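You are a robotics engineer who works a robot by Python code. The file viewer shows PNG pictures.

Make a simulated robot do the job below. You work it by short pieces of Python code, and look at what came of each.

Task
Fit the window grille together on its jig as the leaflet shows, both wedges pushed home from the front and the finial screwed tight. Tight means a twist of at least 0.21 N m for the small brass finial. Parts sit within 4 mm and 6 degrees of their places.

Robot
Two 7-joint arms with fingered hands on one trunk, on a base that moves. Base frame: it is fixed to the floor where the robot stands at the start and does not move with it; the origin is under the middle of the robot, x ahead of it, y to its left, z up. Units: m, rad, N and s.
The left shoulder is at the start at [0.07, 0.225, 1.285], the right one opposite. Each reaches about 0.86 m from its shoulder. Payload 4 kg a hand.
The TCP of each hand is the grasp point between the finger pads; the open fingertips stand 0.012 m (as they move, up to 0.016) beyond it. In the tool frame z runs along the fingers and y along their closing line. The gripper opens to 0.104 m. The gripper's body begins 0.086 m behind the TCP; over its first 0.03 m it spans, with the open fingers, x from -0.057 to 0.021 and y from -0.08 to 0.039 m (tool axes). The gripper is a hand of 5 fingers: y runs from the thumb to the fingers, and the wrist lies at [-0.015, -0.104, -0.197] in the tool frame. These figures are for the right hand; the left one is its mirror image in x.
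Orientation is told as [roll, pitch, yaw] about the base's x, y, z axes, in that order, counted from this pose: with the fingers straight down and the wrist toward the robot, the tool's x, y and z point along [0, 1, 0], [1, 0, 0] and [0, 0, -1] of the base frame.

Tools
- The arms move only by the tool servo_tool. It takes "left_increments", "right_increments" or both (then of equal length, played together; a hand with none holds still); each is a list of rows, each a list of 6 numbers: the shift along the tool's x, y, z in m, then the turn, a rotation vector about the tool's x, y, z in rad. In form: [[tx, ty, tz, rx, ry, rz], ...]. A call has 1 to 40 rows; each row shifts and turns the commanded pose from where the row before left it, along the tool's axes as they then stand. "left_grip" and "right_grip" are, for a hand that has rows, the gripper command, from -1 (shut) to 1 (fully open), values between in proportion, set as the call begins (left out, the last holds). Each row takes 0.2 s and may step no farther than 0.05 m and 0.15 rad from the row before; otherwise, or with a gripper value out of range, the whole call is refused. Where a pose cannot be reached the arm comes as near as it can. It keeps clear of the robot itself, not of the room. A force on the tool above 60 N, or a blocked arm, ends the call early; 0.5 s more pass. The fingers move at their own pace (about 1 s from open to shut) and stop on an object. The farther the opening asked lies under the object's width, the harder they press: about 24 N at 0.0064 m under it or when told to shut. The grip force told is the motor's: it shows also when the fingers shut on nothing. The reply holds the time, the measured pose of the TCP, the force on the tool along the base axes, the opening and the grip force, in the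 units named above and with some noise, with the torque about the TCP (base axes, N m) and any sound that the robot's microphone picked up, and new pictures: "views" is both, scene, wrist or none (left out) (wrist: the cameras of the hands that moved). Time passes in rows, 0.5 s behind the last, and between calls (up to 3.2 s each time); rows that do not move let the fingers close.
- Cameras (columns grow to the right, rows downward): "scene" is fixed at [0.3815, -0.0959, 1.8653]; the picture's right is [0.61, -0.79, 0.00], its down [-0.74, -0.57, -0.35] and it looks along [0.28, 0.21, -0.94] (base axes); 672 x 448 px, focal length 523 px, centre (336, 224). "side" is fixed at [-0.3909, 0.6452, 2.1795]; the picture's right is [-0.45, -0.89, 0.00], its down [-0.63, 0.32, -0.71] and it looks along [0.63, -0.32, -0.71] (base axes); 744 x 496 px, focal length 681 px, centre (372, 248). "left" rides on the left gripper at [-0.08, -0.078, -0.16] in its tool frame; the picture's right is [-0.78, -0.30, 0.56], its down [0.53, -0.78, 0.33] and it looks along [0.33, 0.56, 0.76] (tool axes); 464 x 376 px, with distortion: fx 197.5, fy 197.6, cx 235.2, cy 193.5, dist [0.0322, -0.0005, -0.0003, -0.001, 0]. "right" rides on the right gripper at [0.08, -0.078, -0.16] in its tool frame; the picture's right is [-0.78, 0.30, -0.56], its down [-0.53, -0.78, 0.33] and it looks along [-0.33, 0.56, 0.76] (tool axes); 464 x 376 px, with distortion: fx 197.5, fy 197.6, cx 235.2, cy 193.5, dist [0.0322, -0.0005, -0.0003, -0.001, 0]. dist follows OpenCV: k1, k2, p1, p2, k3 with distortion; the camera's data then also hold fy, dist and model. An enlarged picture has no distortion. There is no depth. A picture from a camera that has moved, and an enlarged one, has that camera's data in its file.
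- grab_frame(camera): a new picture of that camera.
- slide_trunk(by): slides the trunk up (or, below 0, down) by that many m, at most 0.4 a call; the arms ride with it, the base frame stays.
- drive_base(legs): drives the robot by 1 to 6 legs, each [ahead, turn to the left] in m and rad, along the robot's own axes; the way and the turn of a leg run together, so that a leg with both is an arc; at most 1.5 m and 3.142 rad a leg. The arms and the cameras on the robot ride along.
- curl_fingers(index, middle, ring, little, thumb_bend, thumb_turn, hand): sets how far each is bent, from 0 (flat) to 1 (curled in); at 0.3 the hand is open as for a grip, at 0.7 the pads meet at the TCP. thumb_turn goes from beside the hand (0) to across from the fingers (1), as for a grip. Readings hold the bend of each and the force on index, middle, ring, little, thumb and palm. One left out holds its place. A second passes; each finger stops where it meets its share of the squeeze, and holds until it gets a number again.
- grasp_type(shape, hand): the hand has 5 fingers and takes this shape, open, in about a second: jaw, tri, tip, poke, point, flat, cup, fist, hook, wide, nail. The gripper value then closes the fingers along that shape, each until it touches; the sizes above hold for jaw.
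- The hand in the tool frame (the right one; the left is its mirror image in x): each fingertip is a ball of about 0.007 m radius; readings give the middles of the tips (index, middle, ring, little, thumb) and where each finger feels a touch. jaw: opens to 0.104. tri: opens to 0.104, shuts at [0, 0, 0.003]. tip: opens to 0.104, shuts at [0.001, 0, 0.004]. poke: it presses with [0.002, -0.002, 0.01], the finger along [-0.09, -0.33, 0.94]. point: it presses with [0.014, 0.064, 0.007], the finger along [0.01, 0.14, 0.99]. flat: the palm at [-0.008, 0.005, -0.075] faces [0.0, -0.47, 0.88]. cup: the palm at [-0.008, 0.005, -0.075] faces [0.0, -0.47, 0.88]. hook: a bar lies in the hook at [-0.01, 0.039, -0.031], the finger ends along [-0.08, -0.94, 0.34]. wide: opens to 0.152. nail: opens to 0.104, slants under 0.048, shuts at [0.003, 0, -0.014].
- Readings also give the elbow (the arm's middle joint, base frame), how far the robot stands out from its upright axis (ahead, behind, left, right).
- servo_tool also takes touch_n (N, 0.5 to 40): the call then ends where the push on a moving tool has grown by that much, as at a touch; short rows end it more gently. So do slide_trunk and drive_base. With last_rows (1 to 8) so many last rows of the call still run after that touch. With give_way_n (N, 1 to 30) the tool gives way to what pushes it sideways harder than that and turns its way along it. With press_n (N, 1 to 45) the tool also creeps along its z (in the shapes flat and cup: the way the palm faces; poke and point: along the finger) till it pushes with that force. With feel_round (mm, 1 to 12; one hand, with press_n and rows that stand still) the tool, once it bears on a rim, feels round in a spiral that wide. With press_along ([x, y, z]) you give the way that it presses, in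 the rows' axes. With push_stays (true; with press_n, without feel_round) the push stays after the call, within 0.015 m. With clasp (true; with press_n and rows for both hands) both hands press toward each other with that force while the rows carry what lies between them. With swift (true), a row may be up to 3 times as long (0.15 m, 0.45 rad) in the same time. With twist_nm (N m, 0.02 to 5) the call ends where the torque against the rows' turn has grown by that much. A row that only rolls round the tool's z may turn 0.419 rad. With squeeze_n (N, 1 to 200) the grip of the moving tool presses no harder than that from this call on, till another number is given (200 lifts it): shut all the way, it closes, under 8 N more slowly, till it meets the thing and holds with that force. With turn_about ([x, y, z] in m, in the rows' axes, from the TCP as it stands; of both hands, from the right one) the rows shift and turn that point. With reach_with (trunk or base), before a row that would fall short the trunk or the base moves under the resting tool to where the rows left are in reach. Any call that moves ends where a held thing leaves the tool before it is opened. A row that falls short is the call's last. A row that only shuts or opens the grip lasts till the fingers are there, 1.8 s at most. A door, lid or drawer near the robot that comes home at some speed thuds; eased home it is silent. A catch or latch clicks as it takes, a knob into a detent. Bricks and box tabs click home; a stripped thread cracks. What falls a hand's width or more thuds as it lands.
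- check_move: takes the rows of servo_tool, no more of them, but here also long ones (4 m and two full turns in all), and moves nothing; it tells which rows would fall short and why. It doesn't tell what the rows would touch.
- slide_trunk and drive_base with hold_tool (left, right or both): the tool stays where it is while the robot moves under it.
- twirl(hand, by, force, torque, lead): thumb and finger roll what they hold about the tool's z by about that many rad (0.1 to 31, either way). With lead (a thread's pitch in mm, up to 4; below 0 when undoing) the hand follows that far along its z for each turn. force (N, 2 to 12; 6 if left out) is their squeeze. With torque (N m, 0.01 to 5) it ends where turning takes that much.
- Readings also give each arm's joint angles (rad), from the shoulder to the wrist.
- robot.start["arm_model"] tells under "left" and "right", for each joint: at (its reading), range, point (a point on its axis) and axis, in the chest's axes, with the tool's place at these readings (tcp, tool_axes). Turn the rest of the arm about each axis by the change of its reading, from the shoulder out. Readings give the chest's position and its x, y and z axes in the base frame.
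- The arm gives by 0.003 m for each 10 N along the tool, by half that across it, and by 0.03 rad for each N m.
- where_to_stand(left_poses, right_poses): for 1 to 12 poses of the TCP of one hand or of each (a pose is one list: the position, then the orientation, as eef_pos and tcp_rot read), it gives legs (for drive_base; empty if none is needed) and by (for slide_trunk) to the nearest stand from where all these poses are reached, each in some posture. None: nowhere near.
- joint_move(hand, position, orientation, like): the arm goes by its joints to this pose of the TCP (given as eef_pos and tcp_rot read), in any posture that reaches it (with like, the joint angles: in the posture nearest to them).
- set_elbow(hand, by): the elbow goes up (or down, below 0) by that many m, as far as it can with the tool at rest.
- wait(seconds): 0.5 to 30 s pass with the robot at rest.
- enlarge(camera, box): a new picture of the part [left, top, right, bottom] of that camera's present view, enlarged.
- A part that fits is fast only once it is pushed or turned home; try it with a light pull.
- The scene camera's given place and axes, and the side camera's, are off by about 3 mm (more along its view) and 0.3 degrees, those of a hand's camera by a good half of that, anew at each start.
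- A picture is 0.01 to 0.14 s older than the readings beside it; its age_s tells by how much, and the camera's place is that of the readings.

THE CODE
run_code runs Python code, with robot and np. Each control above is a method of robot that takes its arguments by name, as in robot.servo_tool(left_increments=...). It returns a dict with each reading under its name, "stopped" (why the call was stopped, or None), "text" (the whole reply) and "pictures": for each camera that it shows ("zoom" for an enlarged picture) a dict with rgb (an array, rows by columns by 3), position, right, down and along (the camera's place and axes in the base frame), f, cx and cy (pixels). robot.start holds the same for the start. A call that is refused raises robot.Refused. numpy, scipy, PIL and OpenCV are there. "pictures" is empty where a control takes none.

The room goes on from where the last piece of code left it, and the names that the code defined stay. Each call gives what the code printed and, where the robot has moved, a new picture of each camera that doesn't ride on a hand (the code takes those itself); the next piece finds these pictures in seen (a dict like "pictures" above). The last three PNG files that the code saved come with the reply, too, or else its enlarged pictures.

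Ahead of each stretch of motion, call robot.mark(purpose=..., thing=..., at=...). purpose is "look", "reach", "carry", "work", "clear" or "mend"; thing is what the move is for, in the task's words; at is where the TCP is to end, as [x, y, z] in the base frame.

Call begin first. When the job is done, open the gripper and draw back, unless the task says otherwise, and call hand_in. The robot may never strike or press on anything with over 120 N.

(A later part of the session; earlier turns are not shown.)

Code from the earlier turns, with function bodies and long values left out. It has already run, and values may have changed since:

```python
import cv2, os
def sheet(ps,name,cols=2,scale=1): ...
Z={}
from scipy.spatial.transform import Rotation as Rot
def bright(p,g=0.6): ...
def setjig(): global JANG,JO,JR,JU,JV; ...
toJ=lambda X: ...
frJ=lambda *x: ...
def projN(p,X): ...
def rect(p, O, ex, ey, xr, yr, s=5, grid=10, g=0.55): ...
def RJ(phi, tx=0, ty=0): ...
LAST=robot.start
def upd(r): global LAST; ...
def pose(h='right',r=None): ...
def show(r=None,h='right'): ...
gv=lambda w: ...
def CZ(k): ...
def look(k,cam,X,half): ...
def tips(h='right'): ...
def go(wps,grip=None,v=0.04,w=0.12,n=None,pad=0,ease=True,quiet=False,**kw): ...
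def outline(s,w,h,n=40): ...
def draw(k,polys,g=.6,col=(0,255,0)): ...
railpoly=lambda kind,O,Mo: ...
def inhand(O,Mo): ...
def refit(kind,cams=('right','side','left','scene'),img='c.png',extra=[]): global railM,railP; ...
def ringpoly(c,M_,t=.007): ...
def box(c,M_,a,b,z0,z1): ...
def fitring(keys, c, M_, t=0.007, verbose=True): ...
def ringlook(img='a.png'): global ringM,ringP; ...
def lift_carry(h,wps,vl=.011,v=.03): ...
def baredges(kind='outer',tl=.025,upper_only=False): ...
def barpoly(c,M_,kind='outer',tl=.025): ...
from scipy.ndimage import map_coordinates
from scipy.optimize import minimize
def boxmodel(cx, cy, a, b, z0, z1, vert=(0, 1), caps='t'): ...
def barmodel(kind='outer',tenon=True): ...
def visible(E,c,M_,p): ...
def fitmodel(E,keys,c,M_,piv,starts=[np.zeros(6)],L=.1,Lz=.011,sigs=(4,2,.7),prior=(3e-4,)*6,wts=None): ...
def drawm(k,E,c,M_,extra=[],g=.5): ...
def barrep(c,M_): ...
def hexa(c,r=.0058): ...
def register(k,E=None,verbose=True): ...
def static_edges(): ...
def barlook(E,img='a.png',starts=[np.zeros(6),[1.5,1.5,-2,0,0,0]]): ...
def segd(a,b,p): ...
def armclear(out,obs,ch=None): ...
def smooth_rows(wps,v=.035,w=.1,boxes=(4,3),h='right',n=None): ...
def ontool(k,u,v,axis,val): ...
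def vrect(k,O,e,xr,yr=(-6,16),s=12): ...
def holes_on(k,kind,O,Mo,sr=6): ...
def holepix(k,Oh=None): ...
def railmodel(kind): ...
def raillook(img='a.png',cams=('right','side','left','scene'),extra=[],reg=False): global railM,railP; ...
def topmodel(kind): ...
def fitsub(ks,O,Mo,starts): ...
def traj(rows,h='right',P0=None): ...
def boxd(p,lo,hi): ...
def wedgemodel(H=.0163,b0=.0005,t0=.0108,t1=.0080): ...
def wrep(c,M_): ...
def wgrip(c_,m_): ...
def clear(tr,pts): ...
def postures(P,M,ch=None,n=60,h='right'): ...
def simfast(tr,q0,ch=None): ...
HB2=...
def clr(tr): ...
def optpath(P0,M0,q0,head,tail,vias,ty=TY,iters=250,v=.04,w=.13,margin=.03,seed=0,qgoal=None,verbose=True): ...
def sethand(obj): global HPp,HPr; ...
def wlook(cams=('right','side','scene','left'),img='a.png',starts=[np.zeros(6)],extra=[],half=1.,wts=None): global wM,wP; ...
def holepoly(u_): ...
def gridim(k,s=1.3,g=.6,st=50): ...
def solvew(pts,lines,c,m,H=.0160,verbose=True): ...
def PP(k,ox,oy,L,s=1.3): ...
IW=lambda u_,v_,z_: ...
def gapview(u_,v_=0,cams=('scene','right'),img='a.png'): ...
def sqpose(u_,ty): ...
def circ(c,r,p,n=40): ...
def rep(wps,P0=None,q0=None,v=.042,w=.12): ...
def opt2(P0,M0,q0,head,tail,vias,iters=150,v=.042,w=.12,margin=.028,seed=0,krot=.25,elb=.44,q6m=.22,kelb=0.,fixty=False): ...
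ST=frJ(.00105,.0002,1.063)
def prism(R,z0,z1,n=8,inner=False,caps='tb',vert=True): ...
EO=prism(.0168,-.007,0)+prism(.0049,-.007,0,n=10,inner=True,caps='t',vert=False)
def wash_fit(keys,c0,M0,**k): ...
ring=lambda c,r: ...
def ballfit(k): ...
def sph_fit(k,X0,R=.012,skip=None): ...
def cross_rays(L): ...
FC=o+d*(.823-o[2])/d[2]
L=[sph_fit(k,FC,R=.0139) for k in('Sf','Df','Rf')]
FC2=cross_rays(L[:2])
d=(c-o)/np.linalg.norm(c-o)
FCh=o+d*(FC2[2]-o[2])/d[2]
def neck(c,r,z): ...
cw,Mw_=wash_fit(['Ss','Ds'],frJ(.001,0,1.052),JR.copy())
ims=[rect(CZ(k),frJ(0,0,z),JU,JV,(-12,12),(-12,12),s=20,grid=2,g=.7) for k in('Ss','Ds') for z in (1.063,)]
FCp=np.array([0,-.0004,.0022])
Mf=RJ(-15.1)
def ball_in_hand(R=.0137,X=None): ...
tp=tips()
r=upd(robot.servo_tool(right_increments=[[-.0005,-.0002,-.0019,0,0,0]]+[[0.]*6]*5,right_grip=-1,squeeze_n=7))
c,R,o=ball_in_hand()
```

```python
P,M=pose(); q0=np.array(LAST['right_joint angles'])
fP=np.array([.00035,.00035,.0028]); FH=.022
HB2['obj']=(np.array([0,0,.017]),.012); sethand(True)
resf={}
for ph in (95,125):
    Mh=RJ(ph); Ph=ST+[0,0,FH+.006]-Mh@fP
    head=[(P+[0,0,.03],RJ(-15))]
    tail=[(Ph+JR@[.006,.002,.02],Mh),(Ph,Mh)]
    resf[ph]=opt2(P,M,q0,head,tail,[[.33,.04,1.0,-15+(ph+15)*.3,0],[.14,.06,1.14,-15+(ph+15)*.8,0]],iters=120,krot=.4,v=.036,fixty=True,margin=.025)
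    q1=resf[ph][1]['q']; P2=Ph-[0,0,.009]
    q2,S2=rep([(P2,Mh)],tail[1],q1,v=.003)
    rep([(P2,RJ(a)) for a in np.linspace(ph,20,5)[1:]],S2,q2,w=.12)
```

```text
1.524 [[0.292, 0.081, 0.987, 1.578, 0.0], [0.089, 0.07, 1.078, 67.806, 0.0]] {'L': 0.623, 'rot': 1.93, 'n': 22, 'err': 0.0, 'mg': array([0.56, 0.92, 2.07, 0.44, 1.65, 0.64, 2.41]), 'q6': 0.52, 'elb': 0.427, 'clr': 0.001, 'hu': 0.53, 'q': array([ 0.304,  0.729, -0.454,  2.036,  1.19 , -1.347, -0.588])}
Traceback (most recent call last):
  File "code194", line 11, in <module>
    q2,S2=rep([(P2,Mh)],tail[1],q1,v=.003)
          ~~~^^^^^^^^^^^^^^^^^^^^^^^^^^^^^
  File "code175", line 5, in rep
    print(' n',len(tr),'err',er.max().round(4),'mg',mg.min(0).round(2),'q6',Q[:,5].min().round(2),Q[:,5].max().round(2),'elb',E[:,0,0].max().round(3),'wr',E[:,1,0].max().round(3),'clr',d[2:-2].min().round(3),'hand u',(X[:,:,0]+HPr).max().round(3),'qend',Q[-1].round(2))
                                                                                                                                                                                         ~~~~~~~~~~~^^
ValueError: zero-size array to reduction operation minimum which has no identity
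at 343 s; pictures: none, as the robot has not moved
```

```python
for ph in (100,125):
    Mh=RJ(ph); Ph=ST+[0,0,FH+.006]-Mh@fP
    head=[(P+[0,0,.03],RJ(-15))]
    tail=[(Ph+JR@[.008,.004,.02],Mh),(Ph,Mh)]
    wps=head+[(frJ(.30,.08,1.0),RJ(-15+(ph+15)*.18)),(frJ(.11,.06,1.125),RJ(-15+(ph+15)*.72))]+tail
    q1,S1=rep(wps,v=.036); P2=Ph-[0,0,.009]; resf[ph]=wps
    q2,S2=rep([(P2,Mh)],S1,q1,v=.0015)
    rep([(P2,RJ(a)) for a in np.linspace(ph,20,5)[1:]],S2,q2,w=.12)
```

```text
n 22 err 0.0 mg [0.54 0.92 2.06 0.39 1.56 0.65 2.33] q6 -1.36 -0.52 elb 0.457 wr 0.459 clr 0.028 hand u 0.53 qend [ 0.35  0.75 -0.51  2.    1.26 -1.34 -0.67]
 n 6 err 0.0 mg [1.49 1.15 2.05 0.51 1.6  0.67 2.32] q6 -1.34 -1.33 elb 0.358 wr 0.102 clr -0.008 hand u 0.151 qend [ 0.34  0.75 -0.51  1.99  1.25 -1.33 -0.68]
 n 12 err 0.0 mg [1.22 0.82 2.07 0.22 1.68 0.4  2.35] q6 -1.61 -1.24 elb 0.368 wr 0.107 clr -0.011 hand u 0.156 qend [ 0.07  0.42 -0.47  2.3   0.04 -1.61  0.65]
 n 25 err 0.0 mg [0.53 0.92 1.96 0.47 1.36 0.46 1.92] q6 -1.54 -0.52 elb 0.472 wr 0.459 clr 0.026 hand u 0.53 qend [ 0.51  0.71 -0.61  1.84  1.46 -1.53 -1.08]
 n 7 err 0.0 mg [1.65 1.11 1.95 0.68 1.4  0.48 1.91] q6 -1.53 -1.51 elb 0.332 wr 0.078 clr -0.008 hand u 0.136 qend [ 0.5   0.71 -0.62  1.83  1.45 -1.51 -1.1 ]
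 n 16 err 0.0 mg [1.23 0.84 1.97 0.22 1.45 0.4  2.01] q6 -1.61 -1.23 elb 0.371 wr 0.107 clr -0.011 hand u 0.156 qend [ 0.08  0.44 -0.49  2.3   0.05 -1.61  0.67]
at 343 s; pictures: none, as the robot has not moved
```

```python
ph=100; Mh=RJ(ph); Ph=ST+[0,0,FH+.006]-Mh@fP
wps=[(P+[0,0,.03],RJ(-15)),(frJ(.29,.08,1.0),RJ(1)),(frJ(.10,.065,1.115),RJ(68)),(Ph+JR@[.008,.004,.018],Mh),(Ph,Mh)]
rows=smooth_rows(wps,v=.036,w=.12,boxes=(4,3)); T=traj(rows); Q,E,er=simfast(T,q0); print(len(rows),E[:,0,0].max(),er.max(),clr(T)[0].round(3))
assert E[:,0,0].max()<.455
robot.mark(purpose='carry',thing='finial',at=(Ph-[0,0,.008]).tolist())
r=upd(robot.servo_tool(right_increments=rows)); show(r); print(r['right_fingertips'],r.get('right_touch'))
P,M=pose(); Xc=P+M@fP
look('Rf','right',Xc-[0,0,.016],44); look('Df','side',Xc-[0,0,.016],17); look('Lf','left',Xc-[0,0,.016],20); look('Sf','scene',Xc-[0,0,.016],22)
sheet([bright(Z[k],.6) for k in('Rf','Df','Lf','Sf')],'a.png',cols=2)
```

```text
28 0.4385645151539917 9.280940491769915e-05 [-0.002  0.006  0.021  0.042  0.066  0.09   0.112  0.132  0.131  0.122  0.122  0.127  0.113  0.097  0.082  0.07   0.057  0.047  0.039  0.036  0.033
  0.037  0.028  0.017  0.009  0.003 -0.    -0.002]
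t 349.6 stopped None | TCP [   2.    -1.  1092.6] phi,rv,ru [99.84 -0.3   0.28] | F(J) [ 0.1 -0.  -0.4] T(J) [ 0.   -0.04 -0.02] | w 0.0236 gf 7.1 ff [6.3, 0.0, 0.0, 0.0, 6.5, 0.0]
   elbow [ 0.353 -0.13   1.209] q [0.337, 0.728, -0.478, 2.007, 1.234, -1.37, -0.67] chest z 1.4424
    ["right joints allow a turn about the tool's z of: [2.443, -2.967]", 'stops so far: 1']
[[0.0001, 0.0184, 0.0024], [-0.0085, -0.0028, -0.0592], [-0.0248, -0.005, -0.065], [-0.0369, -0.0051, -0.0698], [-0.0007, -0.0186, 0.0035]] [[0.0, 0.0136, 0.0017], None, None, None, [0.0001, -0.0135, 0.0044]]
at 350 s; pictures: scene, side, a.png
```

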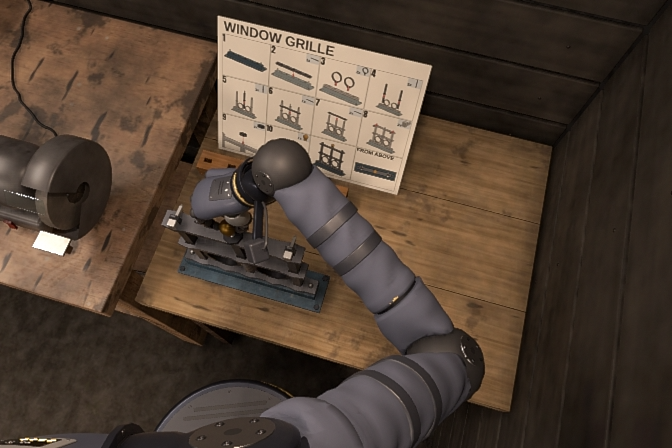

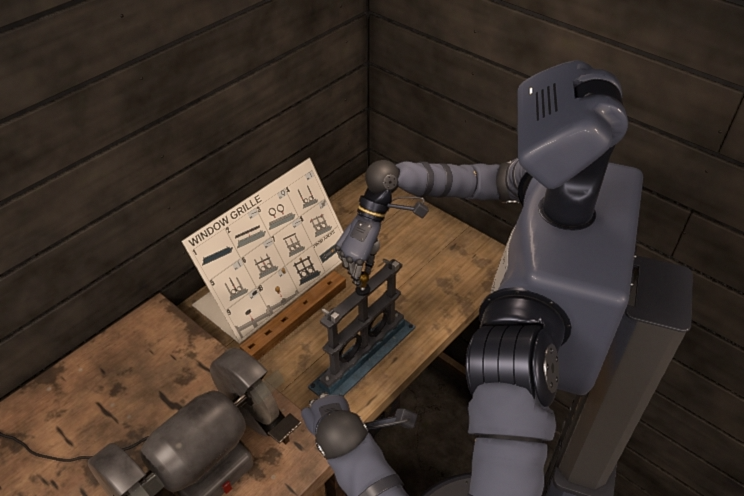

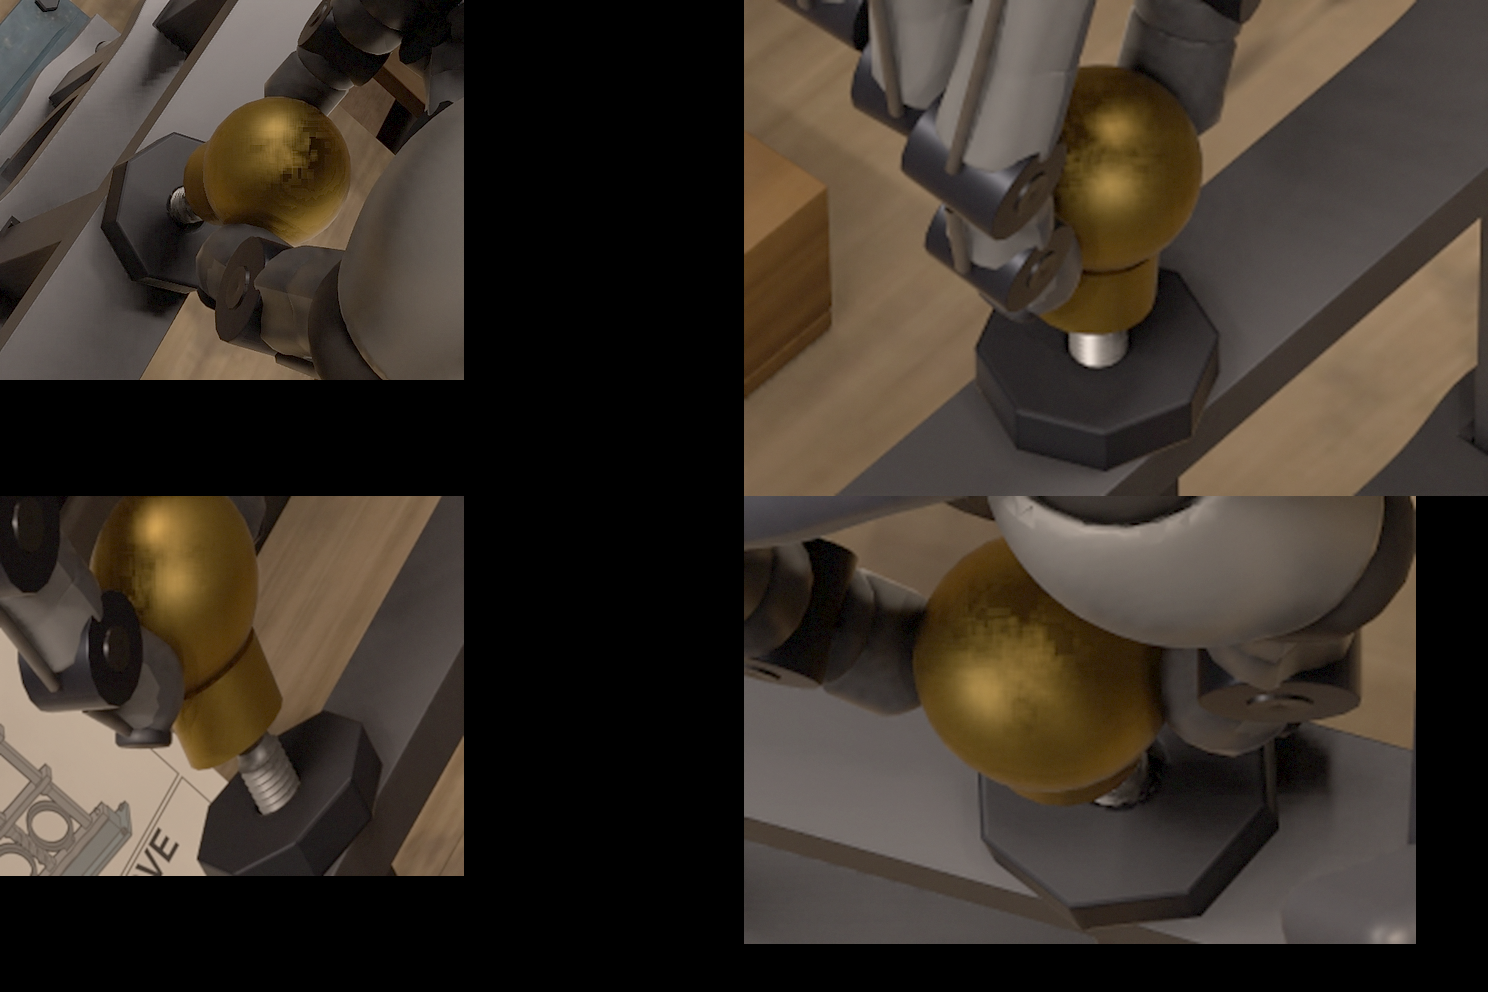

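```python
keys=['Rf','Df','Lf','Sf']; OFF={}
for k in keys:
    c_,M_,f=fitmodel(EO,[k],cw,JR.copy(),[0,0,0],L=.017,Lz=.017,prior=(1e-3,1e-3,.5,.3,.3,.3),starts=[np.zeros(6),np.array([1.,1.5,0,0,0,0]),np.array([-1.,-1.,0,0,0,0])]); OFF[k]=c_-cw
    print(k,(JR.T@OFF[k]*1000).round(2),round(f,2))
def edgeG(k):
    g=np.log(cv2.GaussianBlur(np.asarray(Z[k]['rgb']).astype(np.float32),(0,0),.9)+6)
    gx,gy=cv2.Sobel(g,cv2.CV_32F,1,0),cv2.Sobel(g,cv2.CV_32F,0,1); J=np.stack([(gx*gx).sum(2),(gx*gy).sum(2),(gy*gy).sum(2)]); mag=J[0]+J[2]+1e-6; return J/mag*np.minimum(mag**.25,.9)
RB=.0137; RN=.009
def fin_curves(C,n,p):
    o=np.array(p['position']); d=C-o; d/=np.linalg.norm(d)
    s=np.cross(n,d); s/=np.linalg.norm(s); f=np.cross(n,s); f=f if f@d<0 else -f
    t=np.linspace(-np.pi/2,np.pi/2,25); B=C-n*FH
    base=B+RN*(np.cos(t)[:,None]*f+np.sin(t)[:,None]*s)
    h=np.linspace(0,.011,8)[:,None]
    return [circ(C,RB,p,49),base,B+RN*s+h*n,B-RN*s+h*n]
def fin_vis(C,n,p,occ):
    o=np.array(p['position']); cur=fin_curves(C,n,p); V=[]
    for i,X in enumerate(cur):
        X=(X[1:]+X[:-1])/2; D=X-o; D/=np.linalg.norm(D,axis=1)[:,None]; ok=np.ones(len(X),bool)
        for c,r in ([(C,RB+.0004)] if i else [])+occ:
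            tt=D@(c-o); ok&=~((np.linalg.norm(o+D*tt[:,None]-c,axis=1)<r)&((tt<np.linalg.norm(X-o,axis=1)+.003)))
        V.append(ok)
    return V
def fin_fit(keys,C0,n0,OFF,occ,sigs=(4,2,.8),prior=.002):
    G={k:edgeG(k) for k in keys}; cs={k:CZ(k) for k in keys}; x=np.zeros(5)
    def get(x):
        n=n0+JR@[x[3]/22,x[4]/22,0]; return C0+JR@x[:3]/1000,n/np.linalg.norm(n)
    for sg in sigs:
        GG={k:[cv2.GaussianBlur(G[k][i],(0,0),sg) for i in range(3)] for k in keys}; C,n=get(x); V={k:fin_vis(C+OFF[k],n,cs[k],occ) for k in keys}
        def cost(x):
            C,n=get(x); s=0
            for k in keys:
                for j,(X,ok) in enumerate(zip(fin_curves(C+OFF[k],n,cs[k]),V[k])):
                    if not ok.any(): continue
                    u,v=projN(cs[k],X); nx,ny=np.diff(v),-np.diff(u); nn=np.hypot(nx,ny)+1e-9; nx/=nn; ny/=nn; um,vm=(u[1:]+u[:-1])/2,(v[1:]+v[:-1])/2
                    A,B,D=[map_coordinates(q,[vm-.5,um-.5],order=1) for q in GG[k]]; s+=(2*(A*nx*nx+2*B*nx*ny+D*ny*ny)-(A+D))[ok].sum()*(1 if j==0 else 1.5)/60
            return -s+prior*(x@x)
        o=minimize(cost,x,method='Powell',options=dict(xtol=.02,ftol=1e-4)); x=o.x
    C,n=get(x); print(keys,'f',round(o.fun,2),'ball',(toJ(C)*1000).round(2),'tilt uv',np.degrees(JR.T@n)[:2].round(1),'base',(toJ(C-n*FH)*1000).round(2)); return C,n
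tp=tips(); occ=[(tp[0],.0075),(tp[4],.009)]
up=np.array([0,0,1.])
Cf,nf=fin_fit(keys,Xc,up,OFF,occ); 
for st in ([.1,0,0],[0,.1,0]): fin_fit(keys,Xc,(up+JR@st)/np.linalg.norm(up+JR@st),OFF,occ)
sheet([drawm(k,EO,cw+OFF[k],JR,extra=fin_curves(Cf+OFF[k],nf,CZ(k))+[ring(ST+OFF[k],.003)]) for k in keys],'a.png',cols=2)
```

```text
Rf [-0.42 -0.82  0.  ] -0.46
Df [-0.52 -0.17  0.01] -0.58
Lf [1.9  2.83 0.02] -0.51
Sf [ 0.07 -0.03 -0.01] -0.42
['Rf', 'Df', 'Lf', 'Sf'] f -3.14 ball [   0.82   -0.58 1089.64] tilt uv [6.2 0.8] base [  -1.55   -0.89 1067.77]
['Rf', 'Df', 'Lf', 'Sf'] f -3.16 ball [   0.82   -0.62 1089.64] tilt uv [6.2 0.7] base [  -1.56   -0.89 1067.77]
['Rf', 'Df', 'Lf', 'Sf'] f -3.14 ball [   0.81   -0.58 1089.64] tilt uv [6.2 0.8] base [  -1.55   -0.9  1067.77]
at 350 s; pictures: a.png
```

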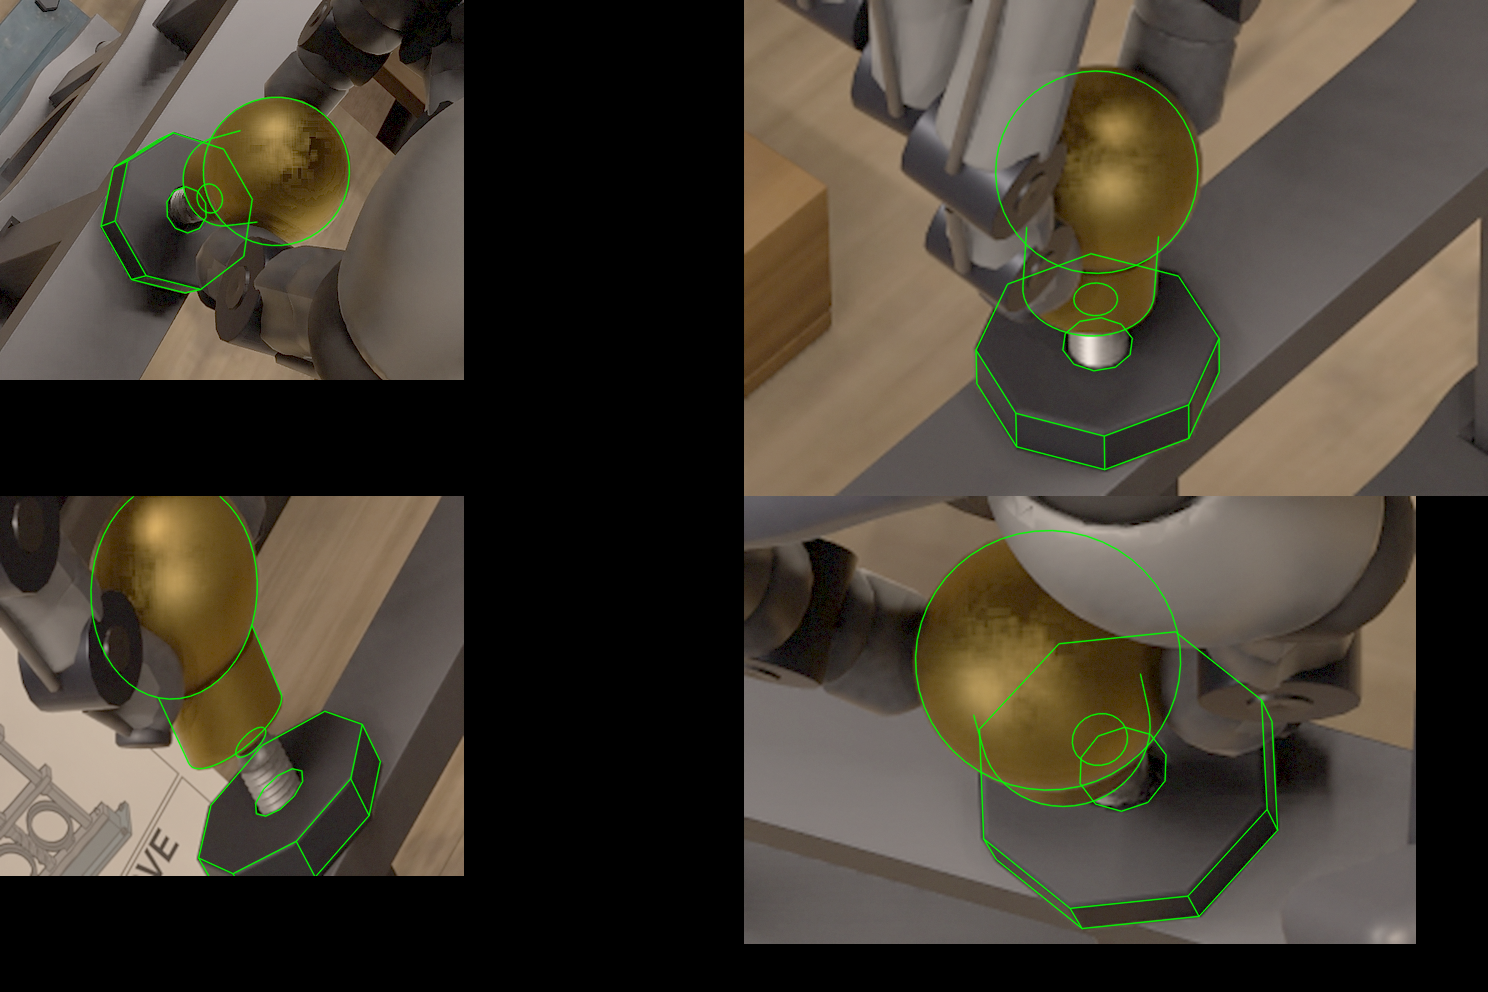

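```python
mo=(OFF['Df']+OFF['Sf'])/2; cw2=cw+mo
OFF2={'Df':np.zeros(3),'Sf':np.zeros(3),'Rf':OFF['Rf']-mo,'Lf':OFF['Lf']-mo}
Cf,nf=fin_fit(keys,Cf,nf,OFF2,occ)
ST=frJ(.0010,.0001,1.063)
def align_to(Cf,nf,Bt,gain=1.):
    P,M=pose(); ax=np.cross(nf,up); dR=Rot.from_rotvec(gain*ax/np.linalg.norm(ax)*np.arcsin(np.linalg.norm(ax))).as_matrix()
    B=Cf-nf*FH; return Bt+dR@(P-B),dR@M
P,M=pose(); fC=M.T@(Cf-P); fN=M.T@nf
Pa,Ma=align_to(Cf,nf,ST+[0,0,.0022])
r=go([(Pa,Ma)],v=.002,w=.04,ease=False)
def fin_look():
    global OFF2
    P,M=pose(); Xc=P+M@fC
    look('Rf','right',Xc-[0,0,.016],44); look('Df','side',Xc-[0,0,.016],17); look('Lf','left',Xc-[0,0,.016],20); look('Sf','scene',Xc-[0,0,.016],22)
    O={}
    for k in keys:
        c_,M_,f=fitmodel(EO,[k],cw2+(OFF2[k] if k=='Lf' else 0),JR.copy(),[0,0,0],L=.017,Lz=.017,prior=(1e-3,1e-3,.5,.3,.3,.03),starts=[np.zeros(6),np.array([1.,1.5,0,0,0,0]),np.array([-1.,-1.,0,0,0,0])]); O[k]=c_-cw2
        print(k,(JR.T@O[k]*1000).round(2),round(f,2),'yaw',Rot.from_matrix(JR.T@M_).as_euler('xyz',degrees=True)[2].round(1),end=' | ')
    print()
    tp=tips(); occ=[(tp[0],.0075),(tp[4],.009)]
    return O,occ,Xc,M@fN
O,occ,Xc,n0=fin_look(); OFF2['Rf']=O['Rf']; OFF2['Lf']=O['Lf']
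Cf,nf=fin_fit(keys,Xc,n0,OFF2,occ)
sheet([draw(k,fin_curves(Cf+OFF2[k],nf,CZ(k))+[ring(ST+OFF2[k],.003)]) for k in keys],'a.png',cols=2)
```

```text
['Rf', 'Df', 'Lf', 'Sf'] f -3.24 ball [   0.79   -0.67 1089.49] tilt uv [6.8 0.6] base [  -1.82   -0.91 1067.64]
t 350.6 stopped None | TCP [   1.2    0.1 1090.6] phi,rv,ru [99.92 -6.83  0.85] | F(J) [-1.1  0.8 -1.4] T(J) [ 0.   -0.02  0.02] | w 0.0236 gf 6.6 ff [6.4, 0.0, 0.0, 0.0, 6.5, 0.1]
   elbow [ 0.339 -0.115  1.212] q [0.417, 0.698, -0.555, 1.998, 1.159, -1.468, -0.592] chest z 1.4424
    ["right joints allow a turn about the tool's z of: [2.269, -2.967]", 'stops so far: 1']
Rf [ 1.01 -1.08  0.  ] -0.45 yaw -0.4 | Df [-0.4  -0.06 -0.01] -0.55 yaw 0.6 | Lf [2.01 2.78 0.04] -0.61 yaw -0.1 | Sf [ 0.47 -0.06  0.  ] -0.09 yaw 0.3 | 
['Rf', 'Df', 'Lf', 'Sf'] f -2.96 ball [   0.38    0.33 1087.95] tilt uv [-0.1  0. ] base [   0.44    0.33 1065.95]
at 351 s; pictures: scene, side, a.png
```

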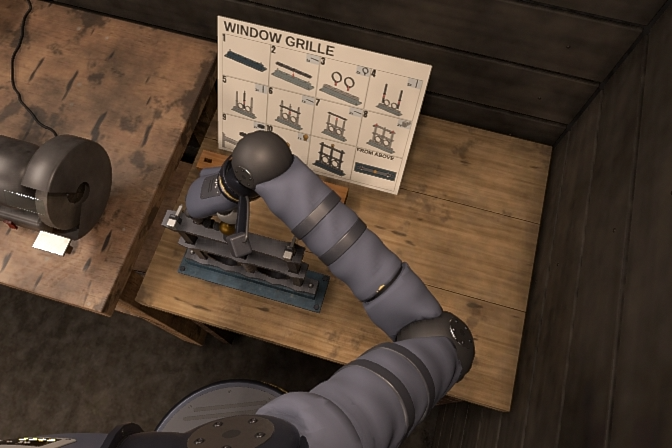

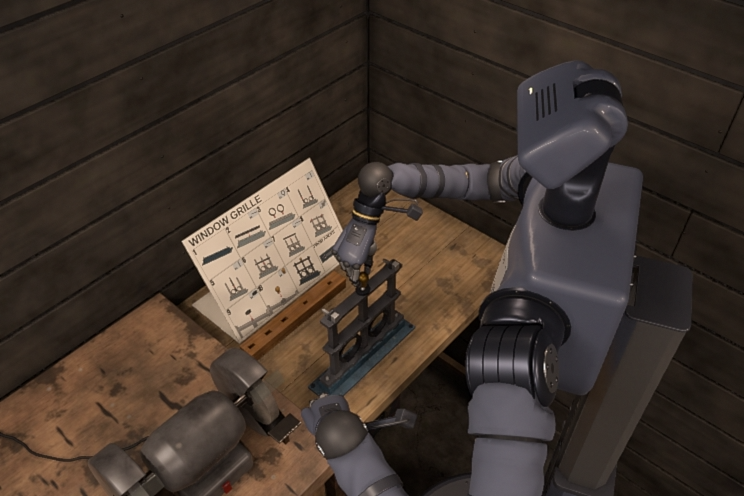

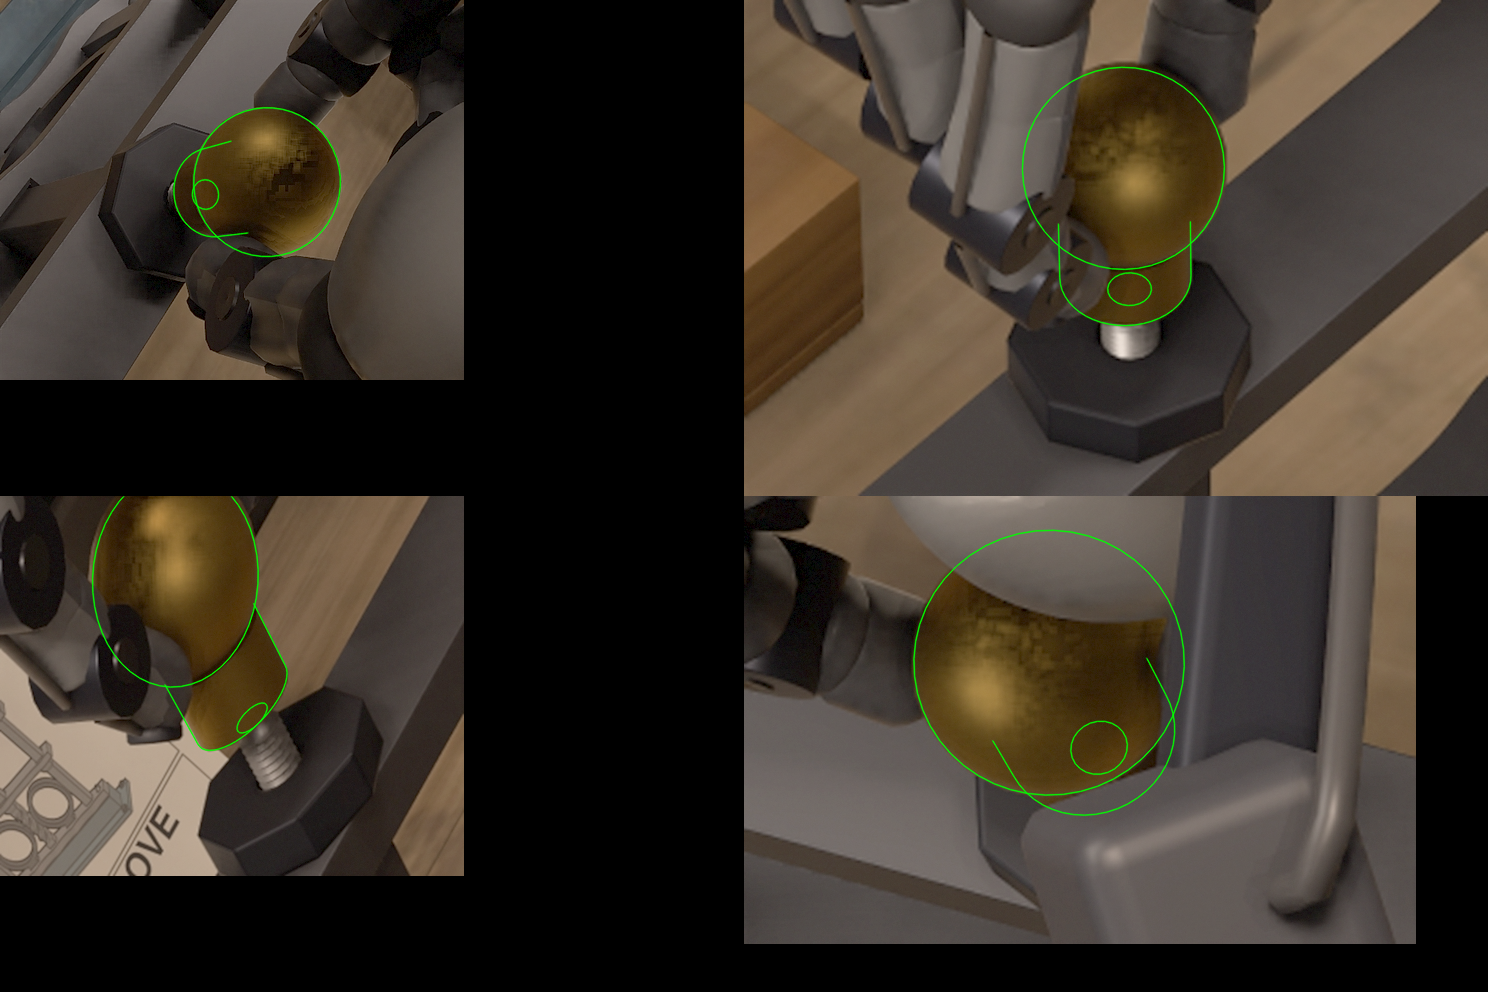

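```python
P,M=pose(); fC=M.T@(Cf-P); fN=M.T@nf
rows=[list(M.T@(JR@np.array(d)))+[0,0,0] for d in [[.0005,-.0002,-.001]]+[[0,0,-.0015]]*7]
r=upd(robot.servo_tool(right_increments=rows,touch_n=2.5)); show(r); print(r['right_fingertips'],r.get('right_touch'))
O,occ,Xc,n0=fin_look(); OFF2['Rf']=O['Rf']
Cf,nf=fin_fit(keys,Xc,n0,OFF2,occ)
sheet([draw(k,fin_curves(Cf+OFF2[k],nf,CZ(k))+[ring(ST+OFF2[k],.003)]) for k in keys],'a.png',cols=2)
```

```text
t 352.6 stopped stopped in row 8 (right hand): the force on the tool changed by as much as was asked; the commanded pose now lies on the row's line, as far along as the tool got | TCP [   2.2    0.1 1081.6] phi,rv,ru [99.98 -6.9   0.81] | F(J) [ 0.8  0.1 -0.9] T(J) [-0.01 -0.05 -0.01] | w 0.0236 gf 7.0 ff [6.5, 0.1, 0.0, 0.1, 6.2, 0.0]
   elbow [ 0.339 -0.115  1.212] q [0.405, 0.698, -0.559, 1.988, 1.15, -1.452, -0.606] chest z 1.4424
    ["right joints allow a turn about the tool's z of: [2.443, -2.967]", 'stops so far: 1', "stopped in row 8 (right hand): the force on the tool changed by as much as was asked; the commanded pose now lies on the row's line, as far along as the tool got"]
[[0.0004, 0.0187, 0.0038], [-0.0085, -0.0028, -0.0592], [-0.0248, -0.005, -0.065], [-0.0369, -0.0051, -0.0698], [0.0005, -0.0177, 0.003]] [[0.001, 0.0138, 0.0018], None, None, None, [0.0009, -0.0125, 0.0041]]
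Rf [ 0.9  -1.13 -0.  ] -0.35 yaw 1.0 | Df [-0.34 -0.04 -0.02] -0.49 yaw 0.3 | Lf [1.56 2.56 0.08] -0.51 yaw 0.2 | Sf [-0.49  1.18 -0.  ] -0.17 yaw -0.6 | 
['Rf', 'Df', 'Lf', 'Sf'] f -2.92 ball [   0.73    0.14 1080.21] tilt uv [-0.5  0.4] base [   0.9    -0.03 1058.21]
at 353 s; pictures: scene, side, a.png
```

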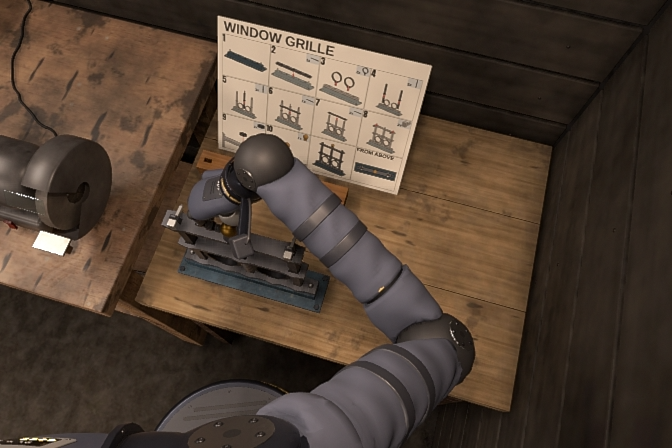

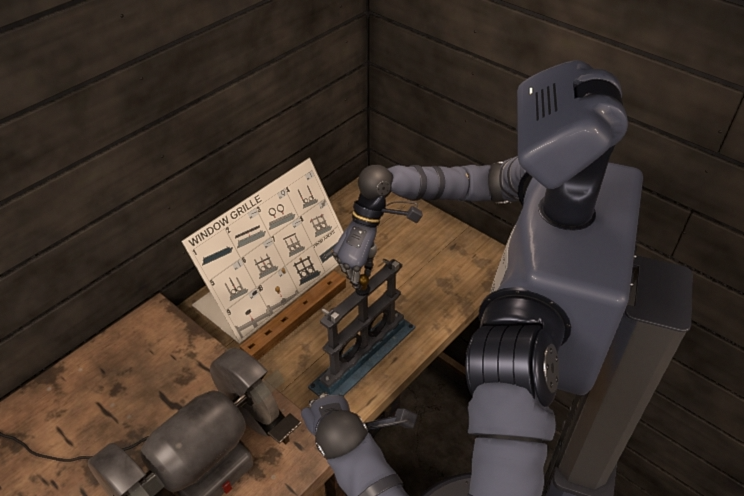

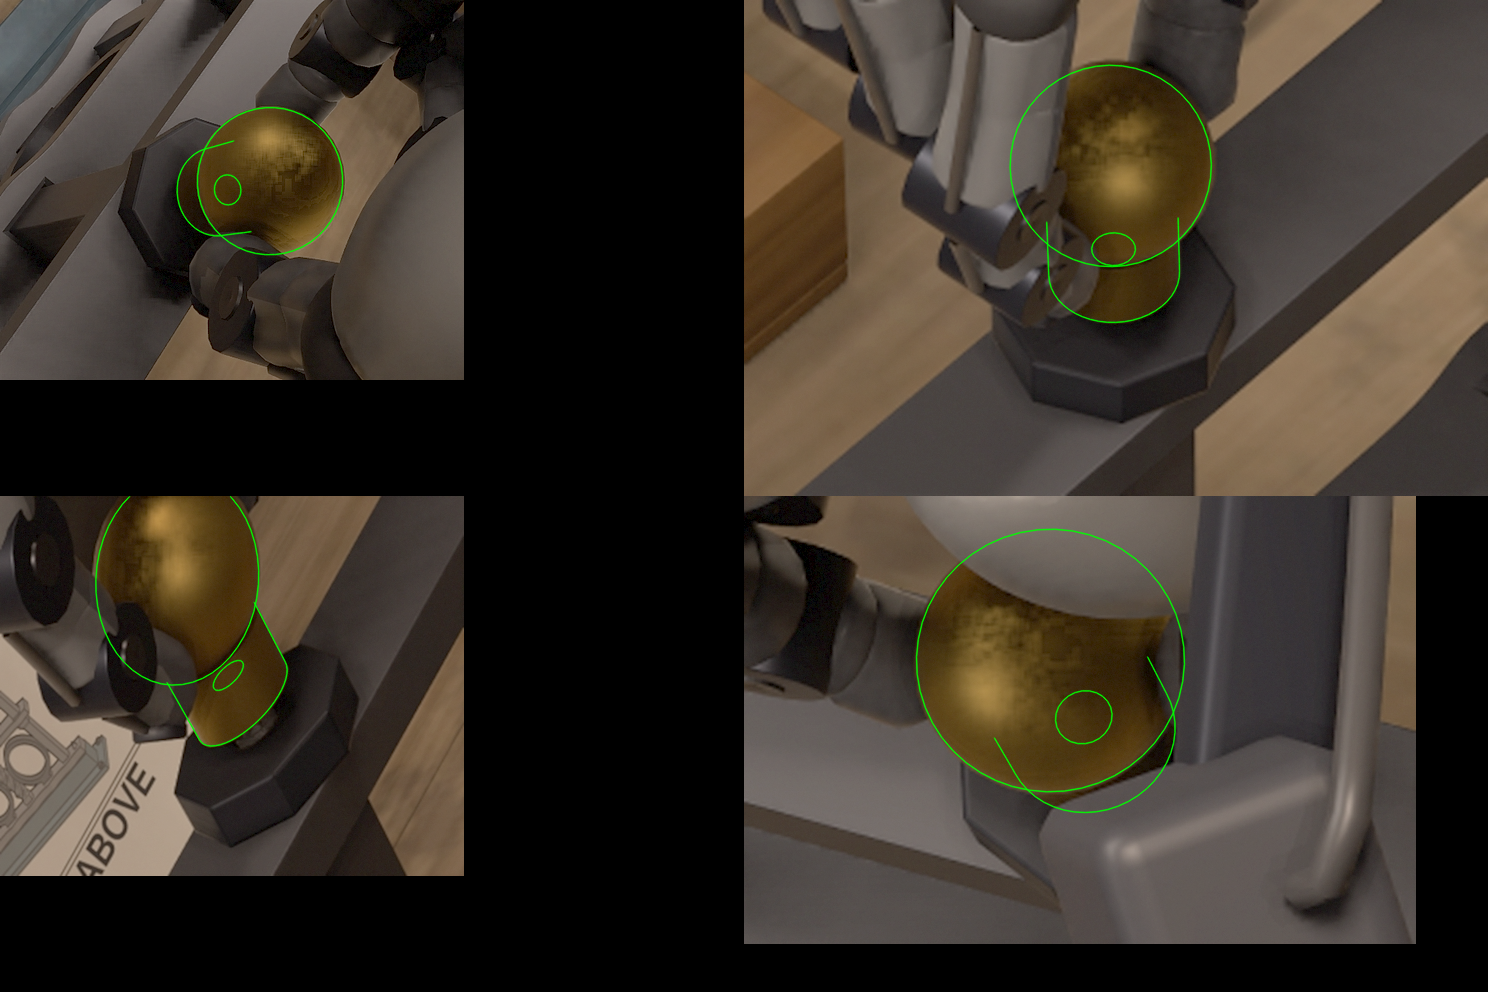

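```python
P,M=pose(); fC=M.T@(Cf-P); print(fC*1000)
fC=np.array([.0004,.0005,.0028])
ax=M.T@np.array([0,0,-1.])
wt=np.array([.3,.7]+[1]*10+[.7,.3]); ang=np.radians(78)*wt/wt.sum()
rows=[]
for a in ang:
    Rr=Rot.from_rotvec(ax*a).as_matrix(); rows.append(list(fC-Rr@fC)+list(ax*a))
T=traj(rows); print([(toJ(p+m@fC)*1000).round(1) for p,m in T[::4]])
robot.mark(purpose='work',thing='finial',at=(P-[0,0,.005]).tolist())
r=upd(robot.servo_tool(right_increments=[[0.]*6]*2+rows,press_n=2,press_along=list(ax),twist_nm=.15)); show(r); print(r['right_fingertips'],r.get('right_touch')); print([l for l in r['text'].split('\n') if 'sound' in l.lower() or 'press' in l.lower()])
O,occ,Xc,n0=fin_look(); OFF2['Rf']=O['Rf']
Cf,nf=fin_fit(keys[:3],Xc,up,OFF2,occ)
sheet([draw(k,fin_curves(Cf+OFF2[k],nf,CZ(k))) for k in keys],'a.png',cols=2)
```

```text
[-0.3268  1.5667  1.2083]
[array([   2.1,   -0.4, 1078.8]), array([   2.1,   -0.4, 1078.8]), array([   2.1,   -0.4, 1078.8]), array([   2.1,   -0.4, 1078.8])]
t 356.2 stopped None | TCP [   1.7   -0.8 1082.6] phi,rv,ru [21.99 -2.15 -6.67] | F(J) [ 1.9 -0.6  1.5] T(J) [-0.08 -0.    0.04] | w 0.0235 gf 7.5 ff [6.0, 0.0, 0.0, 0.0, 7.1, 0.0]
   elbow [ 0.296 -0.186  1.154] q [0.173, 0.469, -0.497, 2.241, 0.222, -1.689, 0.668] chest z 1.4425
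    ["right joints allow a turn about the tool's z of: [0.524, -4.189]", 'stops so far: 1']
[[0.0011, 0.0186, 0.0038], [-0.0085, -0.0028, -0.0592], [-0.0248, -0.005, -0.065], [-0.0369, -0.0051, -0.0698], [0.001, -0.0179, 0.0026]] [[0.0009, 0.0134, 0.0027], None, None, None, [0.0009, -0.0128, 0.004]]
[]
Rf [-0.2  -0.18  0.  ] -0.3 yaw -0.2 | Df [-0.47 -0.43  0.01] -0.54 yaw 0.2 | Lf [1.26 2.44 0.05] -0.54 yaw 0.3 | Sf [-1.6   0.07  0.  ] -0.09 yaw -0.2 | 
['Rf', 'Df', 'Lf'] f -3.18 ball [   1.19    0.37 1079.67] tilt uv [1.2 1. ] base [   0.73   -0.   1057.68]
at 356 s; pictures: scene, side, a.png
```

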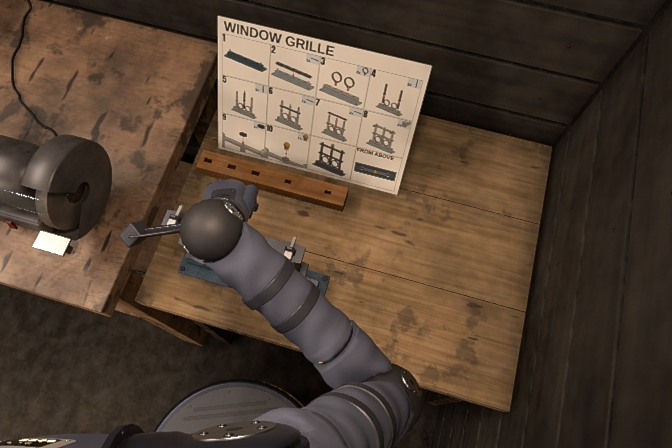

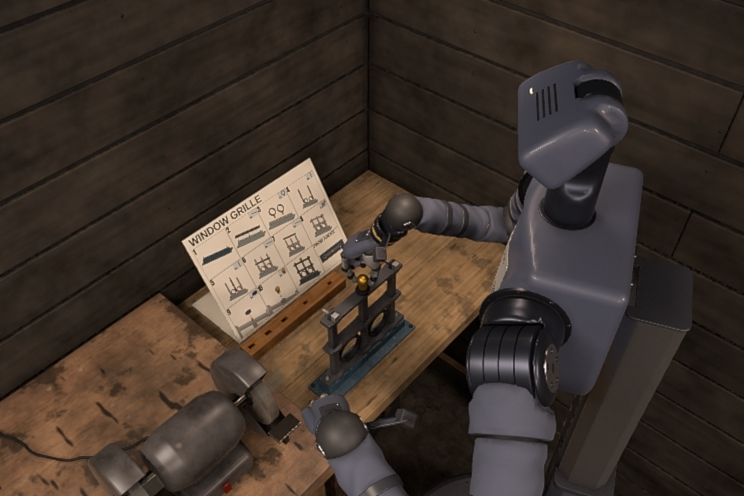

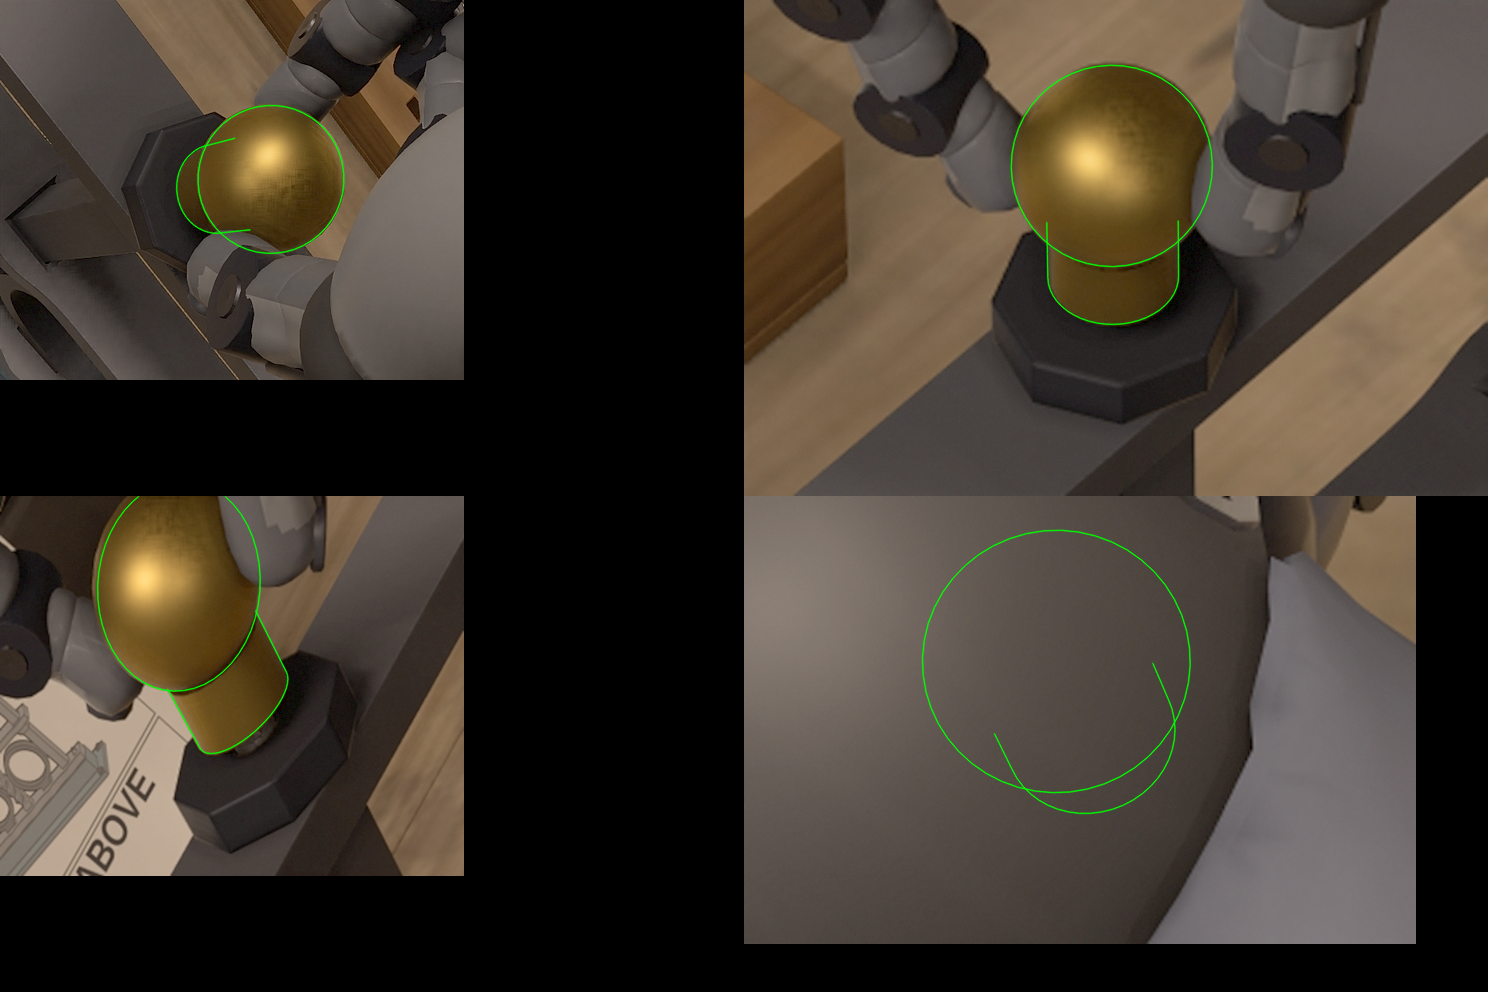

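```python
p=CZ('Ls'); o=np.array(p['position']); d=ST-o; d[2]=0; d/=np.linalg.norm(d); s=np.cross(up,d)
im=rect(p,ST+OFF2['Lf']-d*.0036-[0,0,.018],s,up,(-6,6),(0,20),s=30,grid=0)['rgb'].astype(float).mean(2)
prof=im[150:560,160:200].mean(1); prof-=np.convolve(prof,np.ones(41)/41,'same'); prof=prof[25:-25]
fs=np.linspace(.3,1.3,200); pw=[abs((prof*np.exp(2j*np.pi*f*np.arange(len(prof))/30)).sum()) for f in fs]; pitch=1/fs[np.argmax(pw)]; print('pitch',pitch)
P,M=pose(); Cb=P+M@np.array([.001,.0003,.0032]); M2=RJ(24)
P2=Cb+JR@[.0003,0,0]-M2@np.array([.0007,0,.0028])
r=go([(P+(P2-P)*0,M),(P2,M2)],grip=gv(.030),v=.01,w=.05,ease=False)
print(r['right_fingertips'],r.get('right_touch'))
O,occ,Xc,n0=fin_look(); OFF2['Rf']=O['Rf']
Cf,nf=fin_fit(keys[:3],Xc,up,OFF2,occ)
P,M=pose(); print('ball in tool',(M.T@(Cf+OFF2['Rf']-P)*1000).round(2))
sheet([draw(k,fin_curves(Cf+OFF2[k],nf,CZ(k))) for k in keys[:3]],'a.png',cols=2)
```

```text
pitch 1.2618896639188333
t 357.2 stopped None | TCP [   1.2   -1.  1082.2] phi,rv,ru [24.21 -0.34  0.22] | F(J) [0.  0.  0.5] T(J) [ 0.01 -0.   -0.02] | w 0.0296 gf 0.1 ff [0.0, 0.0, 0.1, 0.0, 0.1, 0.0]
   elbow [ 0.318 -0.201  1.15 ] q [0.101, 0.51, -0.525, 2.293, 0.115, -1.559, 0.672] chest z 1.4425
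    ["right joints allow a turn about the tool's z of: [1.047, -4.363]", 'stops so far: 1']
[[0.0015, 0.0209, 0.004], [-0.0078, -0.0031, -0.0568], [-0.0253, -0.0061, -0.0639], [-0.037, -0.0059, -0.0695], [0.0002, -0.0214, 0.0034]] None
Rf [-1.04 -0.24 -0.  ] -0.3 yaw 1.0 | Df [-0.42 -0.38  0.01] -0.56 yaw -0.1 | Lf [1.23 2.45 0.06] -0.53 yaw 0.4 | Sf [1.31 0.34 0.  ] -0.12 yaw 0.1 | 
['Rf', 'Df', 'Lf'] f -3.41 ball [   1.39    0.51 1079.5 ] tilt uv [1.4 1.1] base [   0.84    0.11 1057.51]
ball in tool [0.25 1.54 2.7 ]
at 357 s; pictures: scene, side, a.png
```

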